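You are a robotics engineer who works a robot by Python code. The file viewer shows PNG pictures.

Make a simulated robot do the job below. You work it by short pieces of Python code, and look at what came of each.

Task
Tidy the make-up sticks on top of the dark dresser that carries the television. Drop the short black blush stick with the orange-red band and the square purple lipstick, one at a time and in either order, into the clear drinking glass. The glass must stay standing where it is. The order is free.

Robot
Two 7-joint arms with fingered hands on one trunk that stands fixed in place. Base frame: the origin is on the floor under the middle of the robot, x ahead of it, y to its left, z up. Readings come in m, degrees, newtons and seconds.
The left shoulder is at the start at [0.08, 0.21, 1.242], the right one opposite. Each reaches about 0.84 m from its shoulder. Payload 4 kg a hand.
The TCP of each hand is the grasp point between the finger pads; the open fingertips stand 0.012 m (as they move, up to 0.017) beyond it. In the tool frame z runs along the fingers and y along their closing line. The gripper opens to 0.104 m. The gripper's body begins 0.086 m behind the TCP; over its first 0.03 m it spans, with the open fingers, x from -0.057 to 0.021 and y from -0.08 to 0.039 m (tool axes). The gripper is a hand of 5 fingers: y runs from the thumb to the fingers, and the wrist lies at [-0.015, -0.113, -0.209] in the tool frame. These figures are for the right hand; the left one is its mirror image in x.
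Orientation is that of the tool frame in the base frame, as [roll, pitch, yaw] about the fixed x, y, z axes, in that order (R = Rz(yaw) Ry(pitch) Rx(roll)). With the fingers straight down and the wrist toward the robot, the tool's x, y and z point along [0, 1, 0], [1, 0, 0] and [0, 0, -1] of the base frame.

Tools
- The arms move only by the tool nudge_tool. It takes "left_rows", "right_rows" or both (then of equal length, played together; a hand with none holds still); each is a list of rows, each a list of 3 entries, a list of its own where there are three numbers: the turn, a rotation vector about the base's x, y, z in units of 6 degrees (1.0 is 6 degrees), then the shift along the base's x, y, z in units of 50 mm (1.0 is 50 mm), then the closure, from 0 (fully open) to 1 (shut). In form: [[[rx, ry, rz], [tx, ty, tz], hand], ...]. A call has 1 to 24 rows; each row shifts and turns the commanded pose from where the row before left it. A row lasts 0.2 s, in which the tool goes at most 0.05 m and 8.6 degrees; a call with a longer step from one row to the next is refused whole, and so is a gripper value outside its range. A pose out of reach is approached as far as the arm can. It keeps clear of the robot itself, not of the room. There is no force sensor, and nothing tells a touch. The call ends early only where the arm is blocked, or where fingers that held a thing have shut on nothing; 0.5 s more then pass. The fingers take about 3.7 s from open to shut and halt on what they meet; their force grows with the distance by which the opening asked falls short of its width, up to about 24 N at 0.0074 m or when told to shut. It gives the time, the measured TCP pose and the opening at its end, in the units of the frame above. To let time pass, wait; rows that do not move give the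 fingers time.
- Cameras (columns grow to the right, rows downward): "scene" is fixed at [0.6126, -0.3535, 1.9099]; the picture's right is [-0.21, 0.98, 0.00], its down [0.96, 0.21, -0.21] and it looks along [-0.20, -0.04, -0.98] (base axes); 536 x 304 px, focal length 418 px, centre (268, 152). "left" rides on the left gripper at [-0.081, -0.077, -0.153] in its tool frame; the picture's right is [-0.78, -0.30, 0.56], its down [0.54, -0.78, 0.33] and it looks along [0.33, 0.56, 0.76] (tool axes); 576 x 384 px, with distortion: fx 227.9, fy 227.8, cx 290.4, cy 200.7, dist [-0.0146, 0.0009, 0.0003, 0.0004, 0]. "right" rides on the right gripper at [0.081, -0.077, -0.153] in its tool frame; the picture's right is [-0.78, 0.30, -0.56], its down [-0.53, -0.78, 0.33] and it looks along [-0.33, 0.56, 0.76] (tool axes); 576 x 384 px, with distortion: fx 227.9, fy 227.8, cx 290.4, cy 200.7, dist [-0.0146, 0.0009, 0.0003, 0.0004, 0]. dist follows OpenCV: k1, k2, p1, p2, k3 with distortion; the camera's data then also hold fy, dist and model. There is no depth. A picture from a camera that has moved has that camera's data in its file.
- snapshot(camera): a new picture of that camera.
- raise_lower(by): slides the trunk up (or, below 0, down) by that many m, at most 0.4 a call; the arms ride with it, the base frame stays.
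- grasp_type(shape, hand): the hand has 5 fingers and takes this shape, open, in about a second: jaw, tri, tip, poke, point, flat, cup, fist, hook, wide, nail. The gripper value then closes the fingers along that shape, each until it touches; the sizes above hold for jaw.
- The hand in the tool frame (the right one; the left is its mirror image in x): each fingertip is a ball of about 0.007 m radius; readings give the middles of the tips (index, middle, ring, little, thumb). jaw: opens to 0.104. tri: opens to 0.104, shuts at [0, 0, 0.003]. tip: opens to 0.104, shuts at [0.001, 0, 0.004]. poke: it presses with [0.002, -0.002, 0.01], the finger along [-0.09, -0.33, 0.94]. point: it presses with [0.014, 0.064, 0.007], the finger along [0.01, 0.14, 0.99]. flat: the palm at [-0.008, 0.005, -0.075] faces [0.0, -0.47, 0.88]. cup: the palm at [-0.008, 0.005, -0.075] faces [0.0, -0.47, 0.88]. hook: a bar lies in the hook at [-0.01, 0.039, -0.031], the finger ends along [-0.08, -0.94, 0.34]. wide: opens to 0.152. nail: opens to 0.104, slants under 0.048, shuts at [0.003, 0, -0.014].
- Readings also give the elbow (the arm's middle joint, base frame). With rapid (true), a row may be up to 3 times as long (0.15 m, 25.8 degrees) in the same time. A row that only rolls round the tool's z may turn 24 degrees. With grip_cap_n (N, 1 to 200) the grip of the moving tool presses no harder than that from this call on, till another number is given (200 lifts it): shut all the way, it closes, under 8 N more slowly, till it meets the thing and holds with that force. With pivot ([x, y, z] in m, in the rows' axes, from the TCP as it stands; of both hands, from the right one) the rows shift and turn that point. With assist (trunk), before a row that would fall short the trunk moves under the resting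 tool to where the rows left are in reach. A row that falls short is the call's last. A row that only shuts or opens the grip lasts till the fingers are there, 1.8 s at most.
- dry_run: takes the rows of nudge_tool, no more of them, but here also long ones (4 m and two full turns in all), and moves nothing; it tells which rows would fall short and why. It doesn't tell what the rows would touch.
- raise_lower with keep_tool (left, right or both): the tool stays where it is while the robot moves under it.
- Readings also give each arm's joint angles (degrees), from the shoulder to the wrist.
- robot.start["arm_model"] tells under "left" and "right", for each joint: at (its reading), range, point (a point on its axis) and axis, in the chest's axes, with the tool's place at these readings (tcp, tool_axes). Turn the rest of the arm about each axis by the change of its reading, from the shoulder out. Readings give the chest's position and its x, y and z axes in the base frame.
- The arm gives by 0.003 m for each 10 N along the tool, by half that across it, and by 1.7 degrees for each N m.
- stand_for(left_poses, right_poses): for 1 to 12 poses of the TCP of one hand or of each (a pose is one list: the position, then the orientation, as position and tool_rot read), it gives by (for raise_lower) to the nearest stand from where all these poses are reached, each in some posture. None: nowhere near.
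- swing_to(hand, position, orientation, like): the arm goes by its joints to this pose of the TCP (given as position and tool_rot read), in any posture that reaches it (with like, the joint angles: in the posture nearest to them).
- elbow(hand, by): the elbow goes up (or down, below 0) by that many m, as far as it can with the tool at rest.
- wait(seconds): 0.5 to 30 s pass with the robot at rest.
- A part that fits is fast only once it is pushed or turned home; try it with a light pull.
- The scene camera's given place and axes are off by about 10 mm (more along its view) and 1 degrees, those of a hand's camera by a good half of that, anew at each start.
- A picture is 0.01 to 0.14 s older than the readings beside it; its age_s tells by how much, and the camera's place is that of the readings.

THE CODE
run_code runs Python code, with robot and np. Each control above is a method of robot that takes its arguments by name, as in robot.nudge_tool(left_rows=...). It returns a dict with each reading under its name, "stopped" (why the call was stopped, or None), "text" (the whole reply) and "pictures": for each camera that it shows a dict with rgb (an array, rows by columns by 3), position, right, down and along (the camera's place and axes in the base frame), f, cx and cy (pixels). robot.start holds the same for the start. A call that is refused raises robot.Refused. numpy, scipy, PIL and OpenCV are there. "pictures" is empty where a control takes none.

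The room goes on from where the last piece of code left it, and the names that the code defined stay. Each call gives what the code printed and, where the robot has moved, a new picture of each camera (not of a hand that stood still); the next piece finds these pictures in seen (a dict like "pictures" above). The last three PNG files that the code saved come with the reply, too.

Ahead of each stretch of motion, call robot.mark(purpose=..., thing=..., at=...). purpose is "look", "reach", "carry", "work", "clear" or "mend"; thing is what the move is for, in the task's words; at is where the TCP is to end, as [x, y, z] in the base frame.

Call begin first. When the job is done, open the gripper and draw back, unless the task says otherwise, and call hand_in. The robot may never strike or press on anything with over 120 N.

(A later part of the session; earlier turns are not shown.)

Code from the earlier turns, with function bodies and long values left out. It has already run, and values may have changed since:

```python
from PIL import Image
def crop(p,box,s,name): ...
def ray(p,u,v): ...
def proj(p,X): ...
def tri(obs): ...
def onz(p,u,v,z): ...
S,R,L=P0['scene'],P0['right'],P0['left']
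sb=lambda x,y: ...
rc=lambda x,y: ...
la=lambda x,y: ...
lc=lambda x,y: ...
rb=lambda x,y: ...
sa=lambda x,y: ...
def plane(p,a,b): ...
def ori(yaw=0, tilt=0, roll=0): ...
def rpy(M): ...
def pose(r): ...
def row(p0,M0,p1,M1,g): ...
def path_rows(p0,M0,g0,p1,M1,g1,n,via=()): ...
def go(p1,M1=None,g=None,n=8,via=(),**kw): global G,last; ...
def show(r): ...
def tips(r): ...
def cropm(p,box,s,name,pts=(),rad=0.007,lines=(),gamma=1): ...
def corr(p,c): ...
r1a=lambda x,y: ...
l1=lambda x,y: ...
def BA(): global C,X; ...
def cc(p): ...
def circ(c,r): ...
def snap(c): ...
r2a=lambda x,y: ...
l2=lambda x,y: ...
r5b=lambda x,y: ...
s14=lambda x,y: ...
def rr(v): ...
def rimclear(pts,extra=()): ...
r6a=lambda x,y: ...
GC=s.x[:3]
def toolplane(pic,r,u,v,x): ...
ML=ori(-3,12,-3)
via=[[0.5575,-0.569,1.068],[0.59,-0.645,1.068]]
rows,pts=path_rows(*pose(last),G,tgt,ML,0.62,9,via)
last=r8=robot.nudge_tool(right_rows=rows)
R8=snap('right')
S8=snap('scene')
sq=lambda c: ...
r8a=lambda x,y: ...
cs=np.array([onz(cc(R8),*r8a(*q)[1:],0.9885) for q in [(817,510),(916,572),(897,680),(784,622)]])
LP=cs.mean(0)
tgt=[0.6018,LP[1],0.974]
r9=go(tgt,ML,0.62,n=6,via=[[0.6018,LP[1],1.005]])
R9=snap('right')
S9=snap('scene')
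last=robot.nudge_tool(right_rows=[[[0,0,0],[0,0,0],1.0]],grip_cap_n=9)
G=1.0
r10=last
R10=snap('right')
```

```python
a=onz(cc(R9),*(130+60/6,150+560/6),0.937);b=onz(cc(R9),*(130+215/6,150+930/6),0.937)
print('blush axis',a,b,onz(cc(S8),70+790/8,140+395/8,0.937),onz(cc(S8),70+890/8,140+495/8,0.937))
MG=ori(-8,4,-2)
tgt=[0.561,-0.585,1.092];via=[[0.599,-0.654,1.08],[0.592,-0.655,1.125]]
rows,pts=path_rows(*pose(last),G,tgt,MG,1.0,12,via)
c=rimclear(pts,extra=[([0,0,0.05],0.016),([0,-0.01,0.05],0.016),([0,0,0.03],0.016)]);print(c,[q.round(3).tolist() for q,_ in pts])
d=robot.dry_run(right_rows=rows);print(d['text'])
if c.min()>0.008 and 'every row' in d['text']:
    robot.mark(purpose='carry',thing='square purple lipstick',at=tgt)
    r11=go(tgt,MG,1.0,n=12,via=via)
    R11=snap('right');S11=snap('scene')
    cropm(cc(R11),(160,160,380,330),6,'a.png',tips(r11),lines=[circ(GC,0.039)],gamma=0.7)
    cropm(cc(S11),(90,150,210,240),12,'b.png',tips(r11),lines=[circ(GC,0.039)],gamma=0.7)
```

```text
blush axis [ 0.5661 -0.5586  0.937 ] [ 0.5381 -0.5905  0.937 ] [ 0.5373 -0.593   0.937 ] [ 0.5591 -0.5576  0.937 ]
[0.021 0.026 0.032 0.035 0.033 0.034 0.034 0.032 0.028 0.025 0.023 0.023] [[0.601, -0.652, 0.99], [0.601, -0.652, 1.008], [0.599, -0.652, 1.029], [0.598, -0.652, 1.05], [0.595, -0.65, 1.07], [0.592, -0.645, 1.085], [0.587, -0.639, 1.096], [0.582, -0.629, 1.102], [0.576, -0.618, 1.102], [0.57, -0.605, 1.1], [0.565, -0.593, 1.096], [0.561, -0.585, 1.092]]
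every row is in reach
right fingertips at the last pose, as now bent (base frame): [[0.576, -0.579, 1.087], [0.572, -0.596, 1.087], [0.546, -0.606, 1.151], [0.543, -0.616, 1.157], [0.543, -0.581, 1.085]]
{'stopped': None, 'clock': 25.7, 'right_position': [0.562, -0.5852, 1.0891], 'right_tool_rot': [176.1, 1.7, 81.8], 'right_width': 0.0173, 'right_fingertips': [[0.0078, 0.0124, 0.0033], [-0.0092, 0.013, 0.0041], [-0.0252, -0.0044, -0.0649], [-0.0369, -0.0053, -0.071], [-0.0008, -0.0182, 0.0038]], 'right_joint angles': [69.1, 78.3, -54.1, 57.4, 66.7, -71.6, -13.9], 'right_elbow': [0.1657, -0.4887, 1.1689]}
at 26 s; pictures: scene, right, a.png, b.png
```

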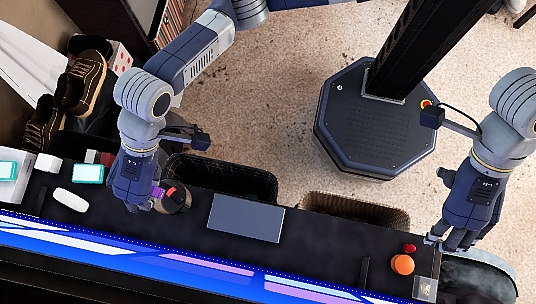

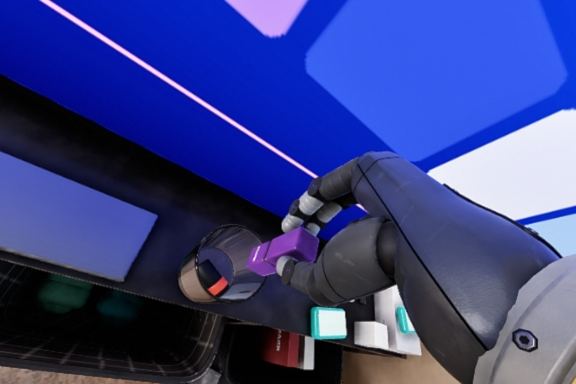

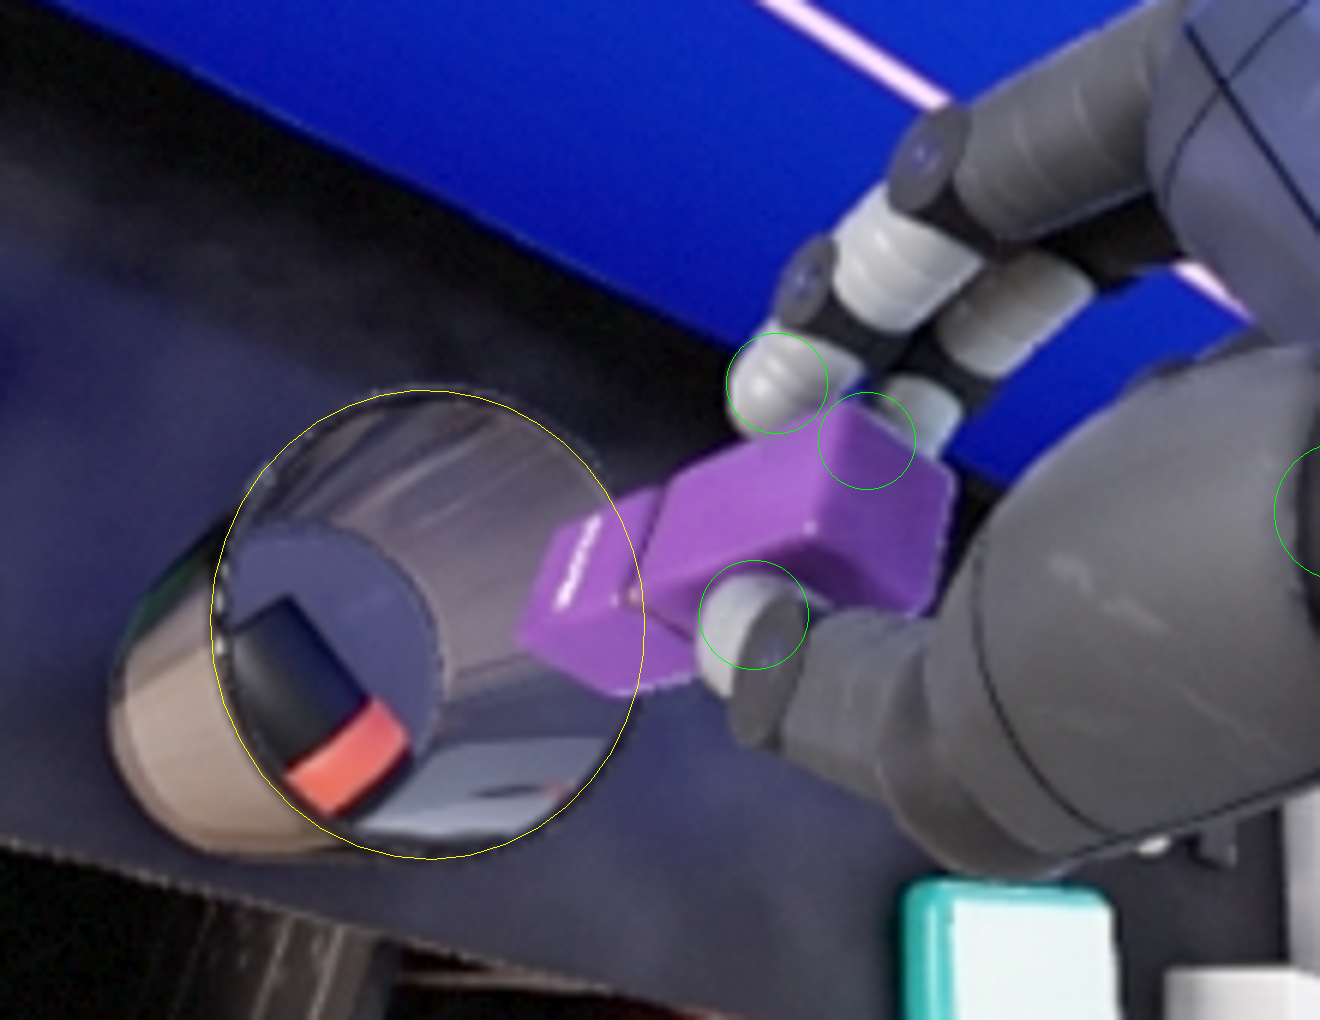

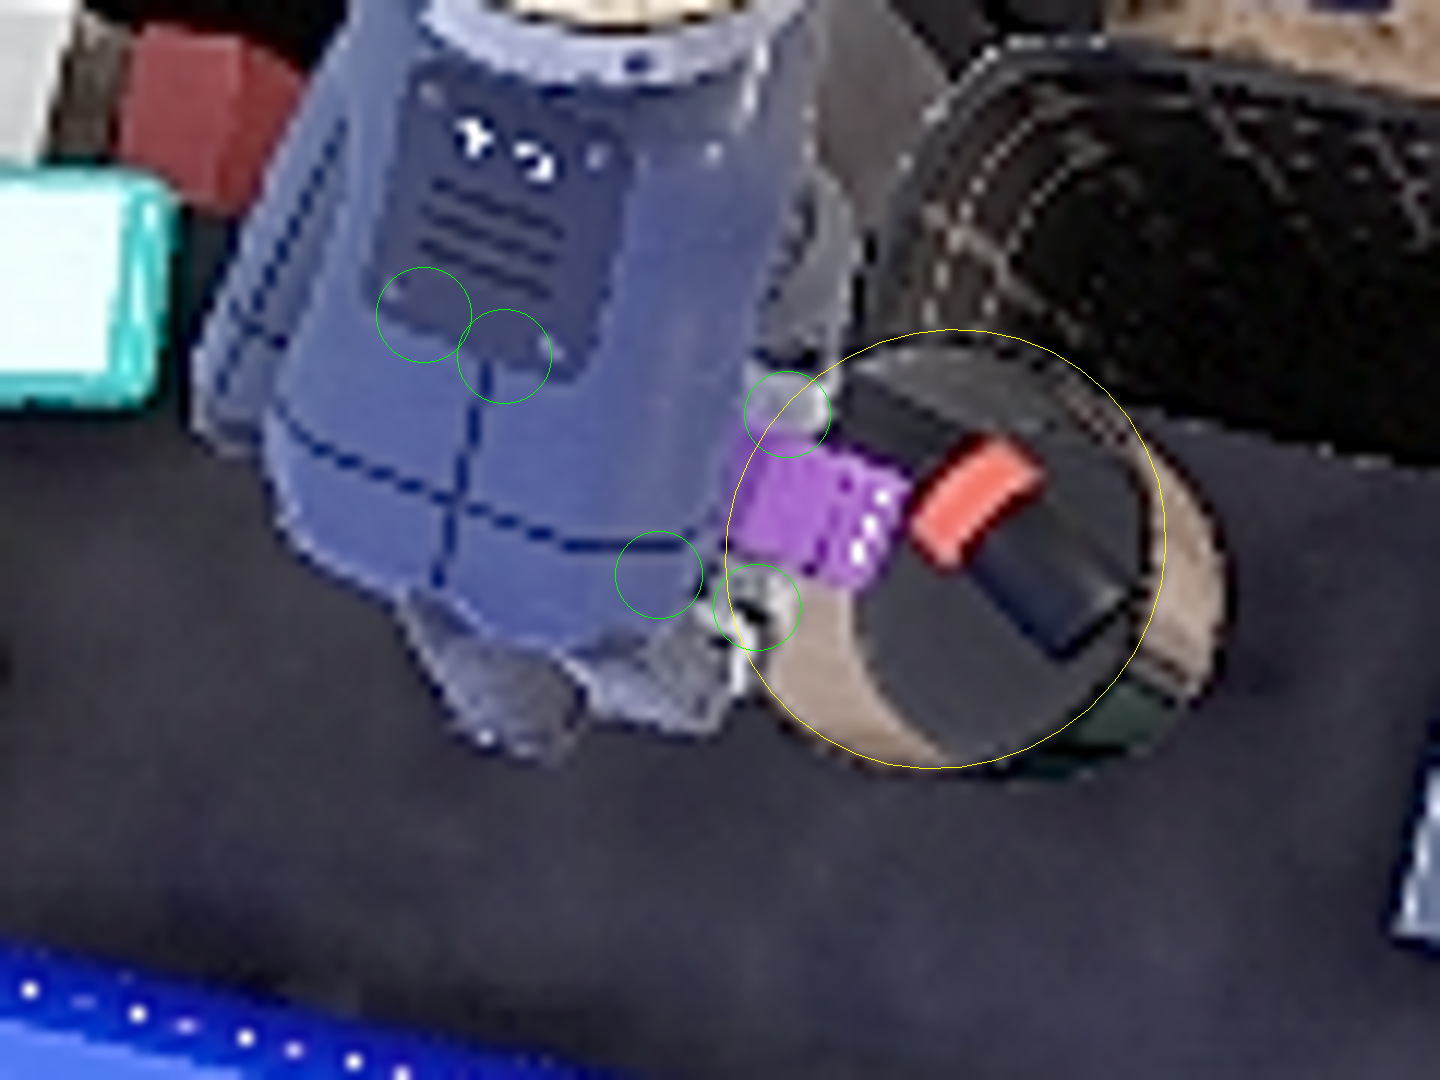

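```python
cn,e=tri([(cc(R11),160+515/6,160+637/6),(cc(S11),90+910/12,150+485/12)]);p,M=pose(r11)
ct=M.T@(cn-p);print(cn,e,ct)
bt=ct+np.array([-0.0102,0.0102,0])
MD=ori(-28,5,-2)
goal=np.array([0.556,-0.572])+0.015*np.array([0.82,-0.58])
tgt=[float(v) for v in list(goal-(MD@bt)[:2])+[1.022]];print(bt,tgt)
if np.linalg.norm(np.array(tgt[:2])-goal)<0.008:
    robot.mark(purpose='carry',thing='square purple lipstick',at=tgt)
    r12=go(tgt,MD,1.0,n=8,via=[[tgt[0],tgt[1],1.06]])
    R12=snap('right');S12=snap('scene')
    cropm(cc(R12),(160,160,380,330),6,'a.png',tips(r12),lines=[circ(GC,0.039)],gamma=0.7)
    cropm(cc(S12),(90,150,210,240),12,'b.png',tips(r12),lines=[circ(GC,0.039)],gamma=0.7)
```

```text
[ 0.5475 -0.5749  1.0306] [0.0001, 0.0001] [ 0.00985847 -0.01974494  0.05702226]
[-0.00034153 -0.00954494  0.05702226] [0.5734056263829703, -0.5807742744896175, 1.022]
{'stopped': None, 'clock': 27.7, 'right_position': [0.5713, -0.5802, 1.0224], 'right_tool_rot': [174.7, 2.2, 61.5], 'right_width': 0.0173, 'right_fingertips': [[0.0078, 0.0124, 0.0033], [-0.0092, 0.013, 0.0041], [-0.0252, -0.0044, -0.0649], [-0.0369, -0.0053, -0.071], [-0.0008, -0.0182, 0.0038]], 'right_joint angles': [69.0, 70.7, -62.5, 65.6, 46.3, -64.8, 16.7], 'right_elbow': [0.1672, -0.4798, 1.1377]}
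at 28 s; pictures: scene, right, a.png, b.png
```

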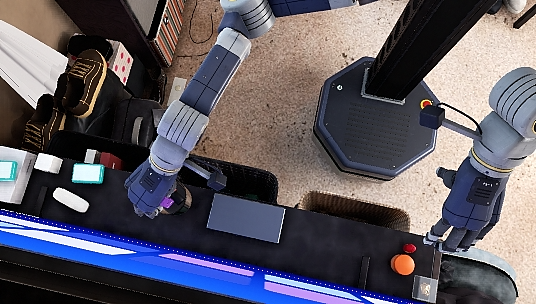

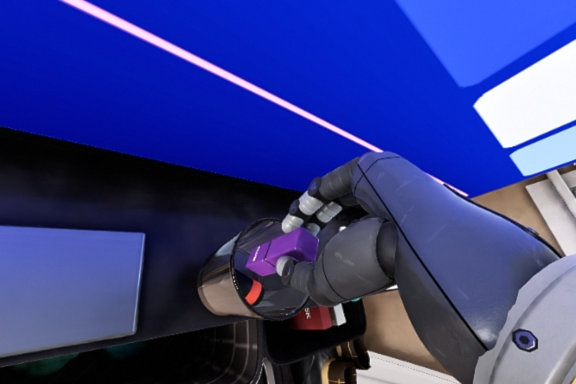

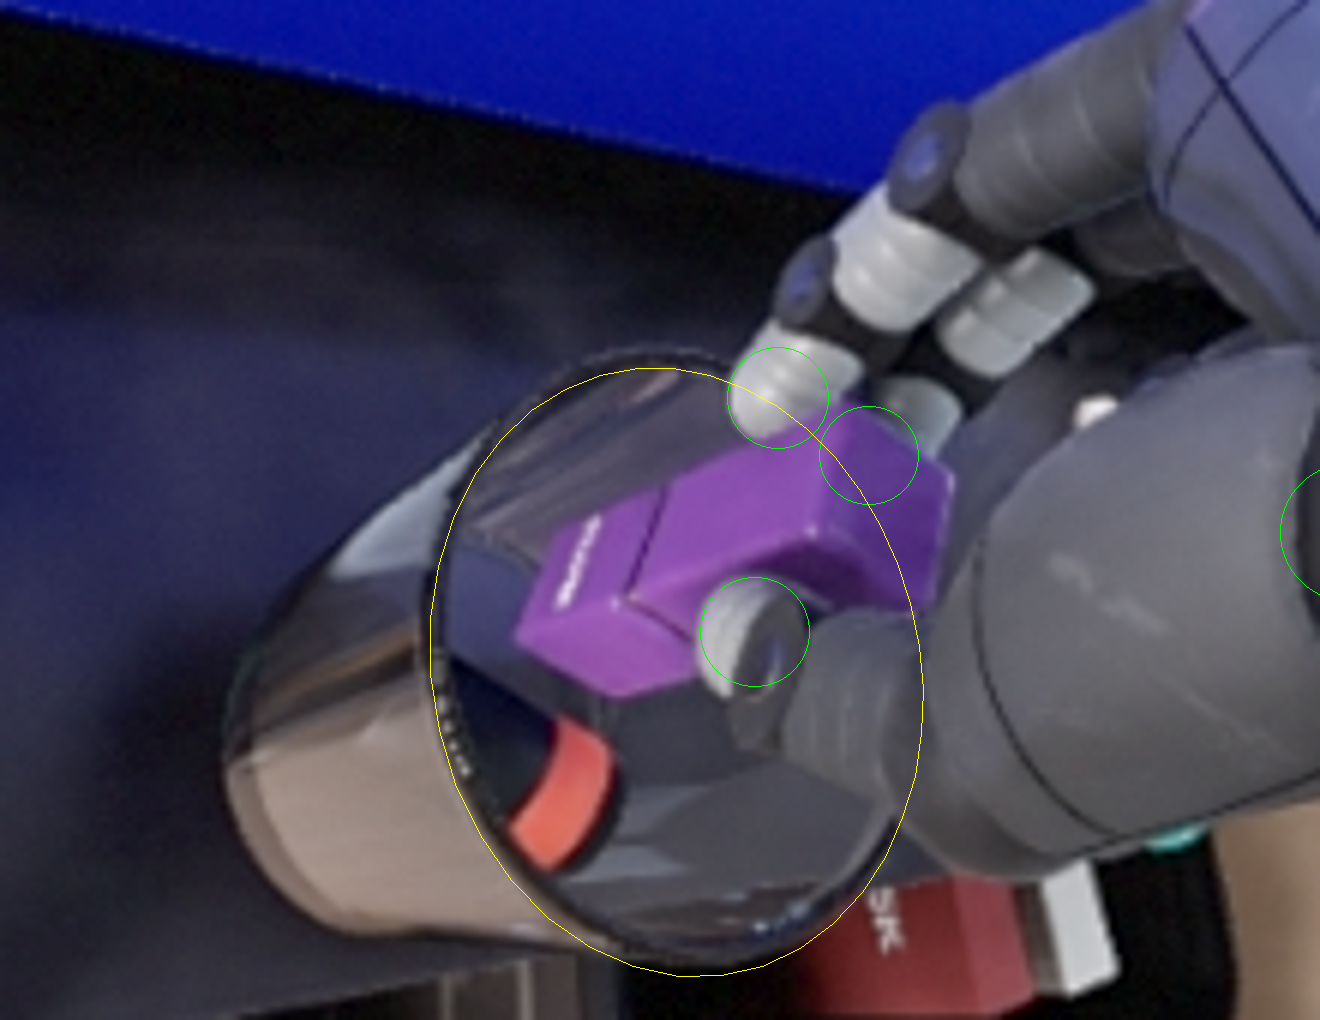

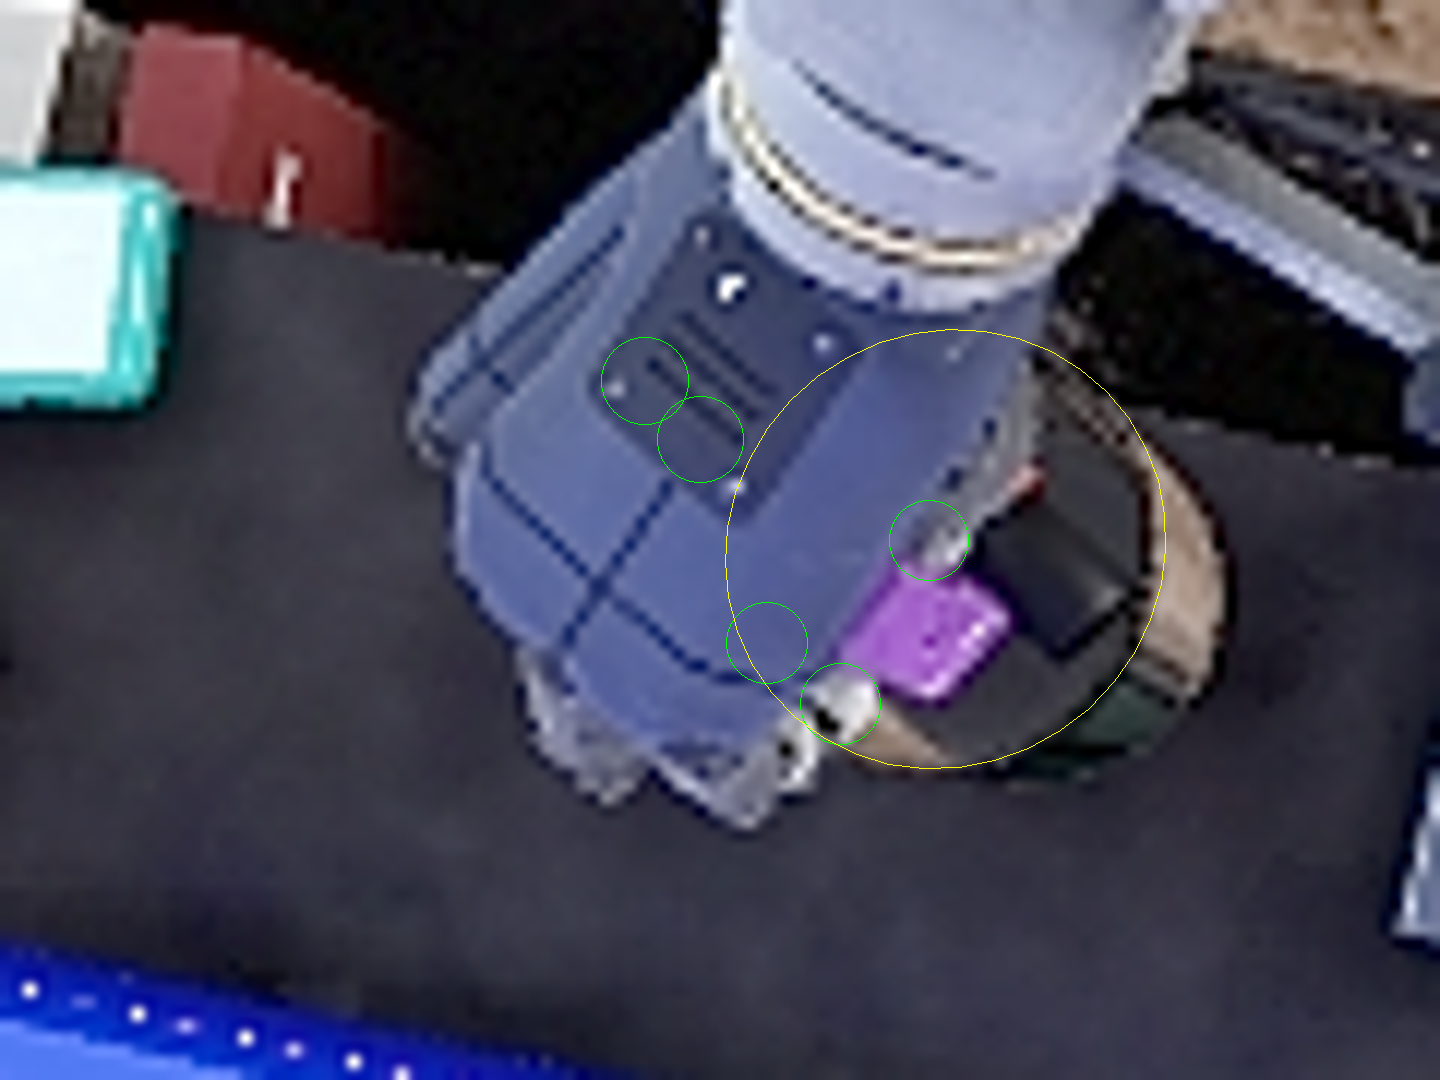

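```python
robot.mark(purpose='clear',thing='square purple lipstick',at=[0.5713,-0.5802,1.0224])
last=robot.nudge_tool(right_rows=[[[0,0,0],[0,0,0],0.68]]);G=0.68;show(last);r13=last
R13=snap('right')
cropm(cc(R13),(160,160,380,330),6,'a.png',gamma=0.7)
```

```text
{'stopped': None, 'clock': 29.2, 'right_position': [0.5718, -0.58, 1.0221], 'right_tool_rot': [174.7, 2.2, 61.5], 'right_width': 0.0331, 'right_fingertips': [[0.0084, 0.0224, 0.0038], [-0.0095, 0.0231, 0.0031], [-0.0247, -0.0071, -0.0568], [-0.0362, -0.0082, -0.0617], [-0.0003, -0.0254, 0.0029]], 'right_joint angles': [68.8, 70.8, -62.5, 65.5, 46.3, -64.8, 16.7], 'right_elbow': [0.1647, -0.4776, 1.1349]}
at 29 s; pictures: scene, right, a.png
```

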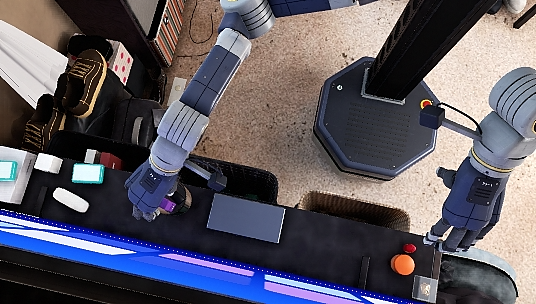

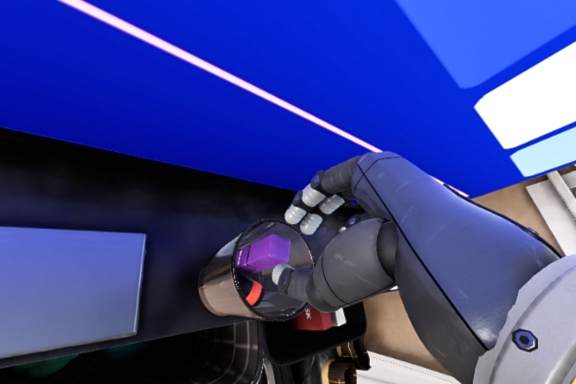

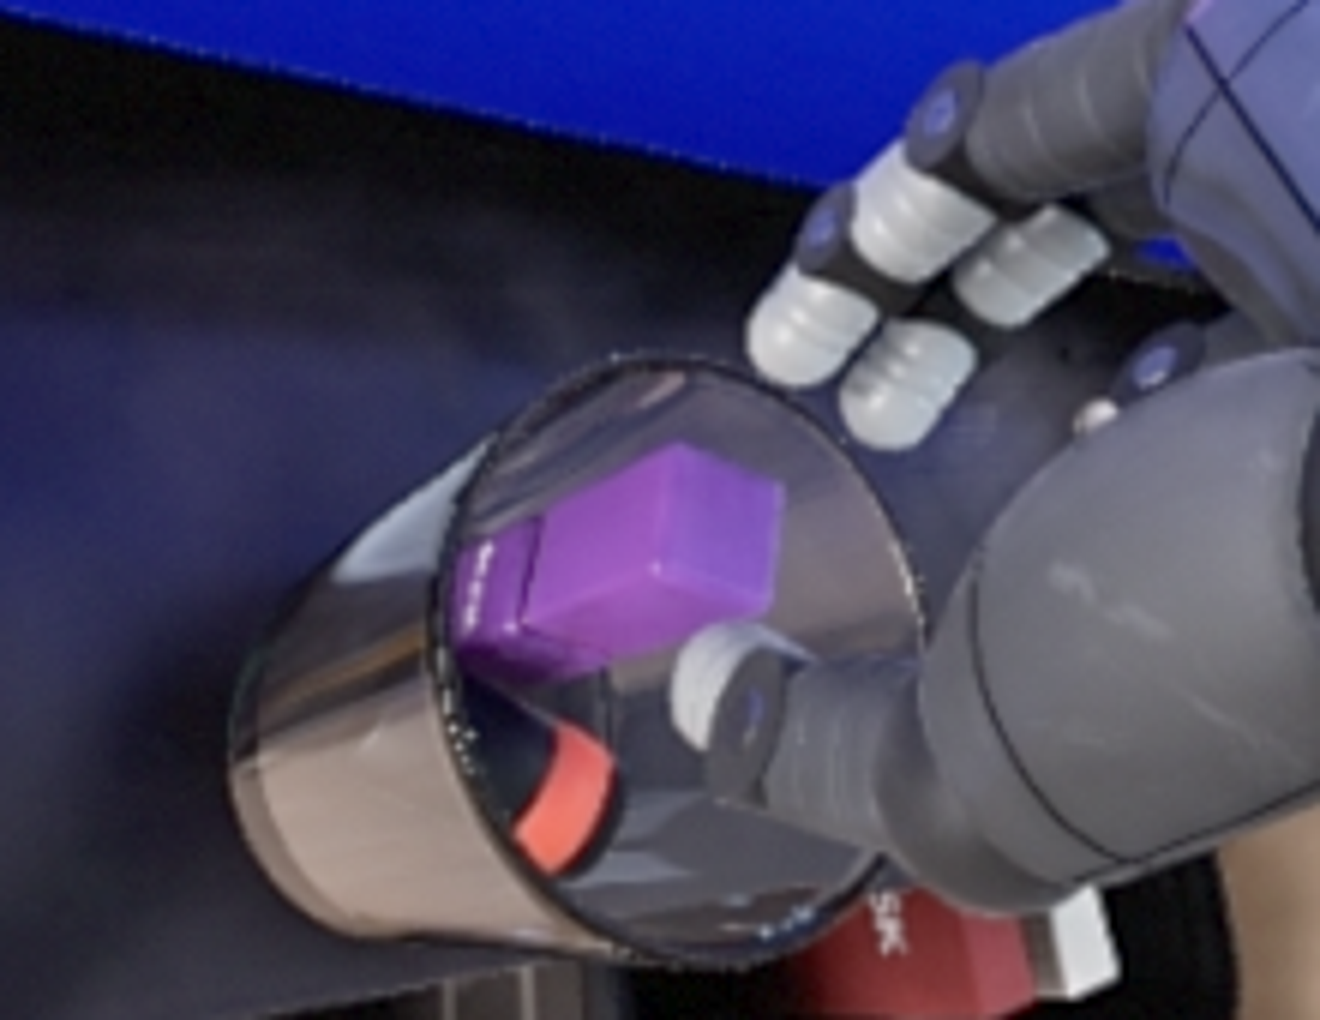

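```python
tgt=[0.46,-0.58,1.13]
rows,_=path_rows(*pose(last),G,tgt,MD,0.0,9,[[0.565,-0.58,1.11]])
for i,r in enumerate(rows): r[2]=float(0.68*min(1,(8-i)/7))
robot.mark(purpose='clear',thing='clear drinking glass',at=tgt)
last=robot.nudge_tool(right_rows=rows);G=0;show(last)
S14=snap('scene');R14=snap('right')
box=(0,130,460,304)
im=Image.fromarray(np.vstack([S['rgb'][130:304,:460],S14['rgb'][130:304,:460]]).astype(np.uint8));im.resize((im.width*3,im.height*3),Image.BICUBIC).save('a.png')
cropm(cc(S14),(130,165,210,225),12,'b.png',lines=[circ(GC,0.039)],gamma=0.7)
```

```text
{'stopped': None, 'clock': 31.7, 'right_position': [0.4606, -0.5815, 1.1304], 'right_tool_rot': [175.0, 1.9, 61.7], 'right_width': 0.0957, 'right_fingertips': [[0.0084, 0.0593, 0.0027], [-0.0091, 0.059, 0.0048], [-0.0246, -0.0075, -0.0546], [-0.0362, -0.0082, -0.0617], [-0.0001, -0.0589, 0.0015]], 'right_joint angles': [84.9, 77.1, -54.8, 84.8, 57.2, -82.6, 14.7], 'right_elbow': [0.0887, -0.5026, 1.1655]}
at 32 s; pictures: scene, right, a.png, b.png
```

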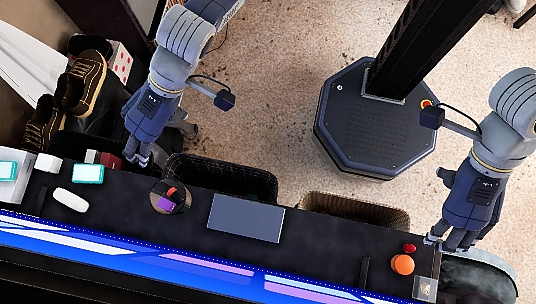

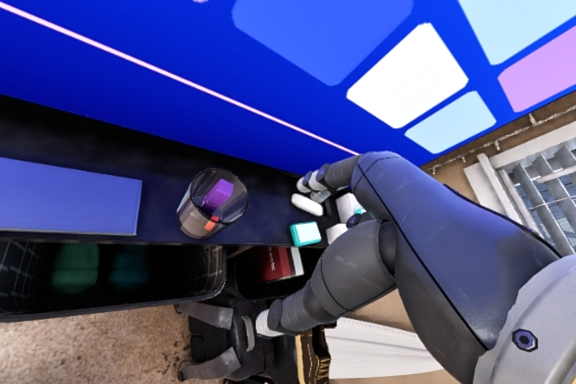

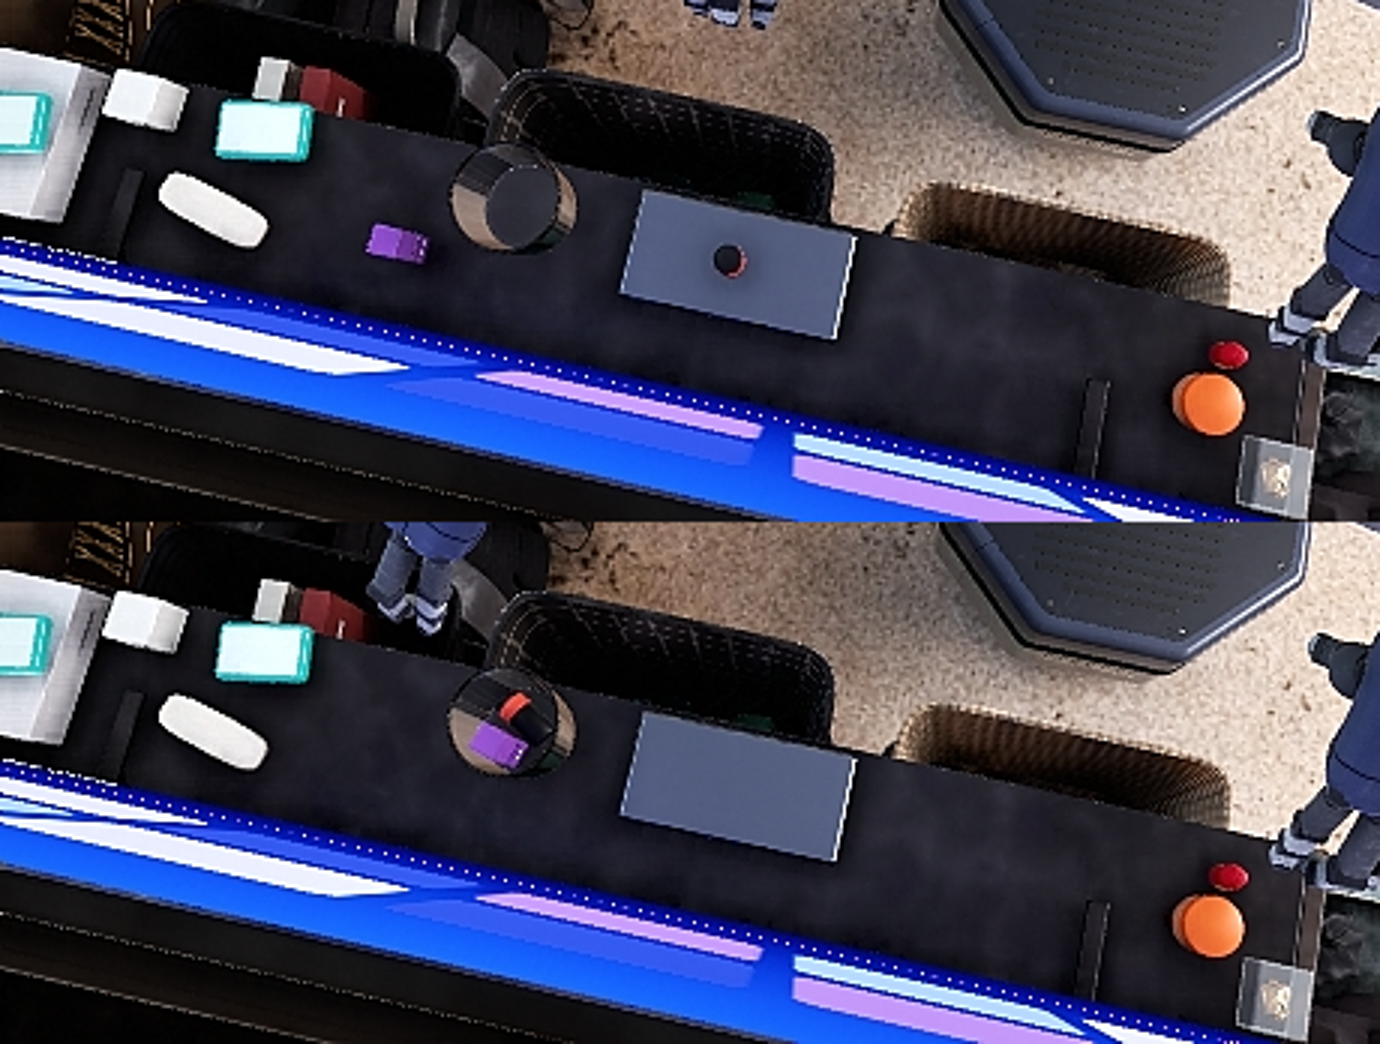

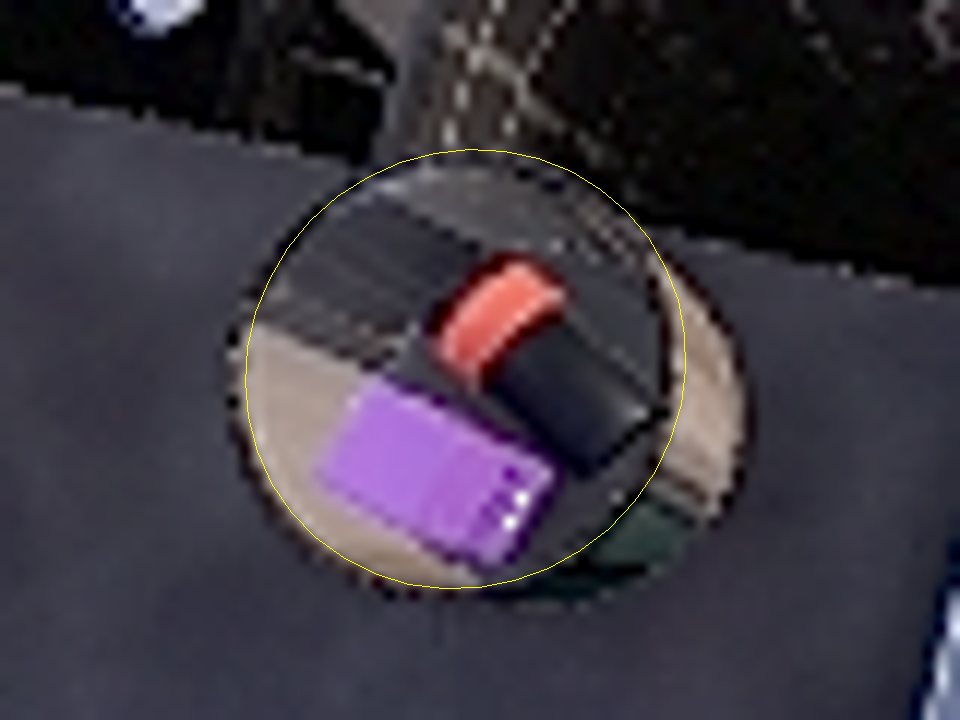

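Request:
hand_in()

```text
Handed in.
```

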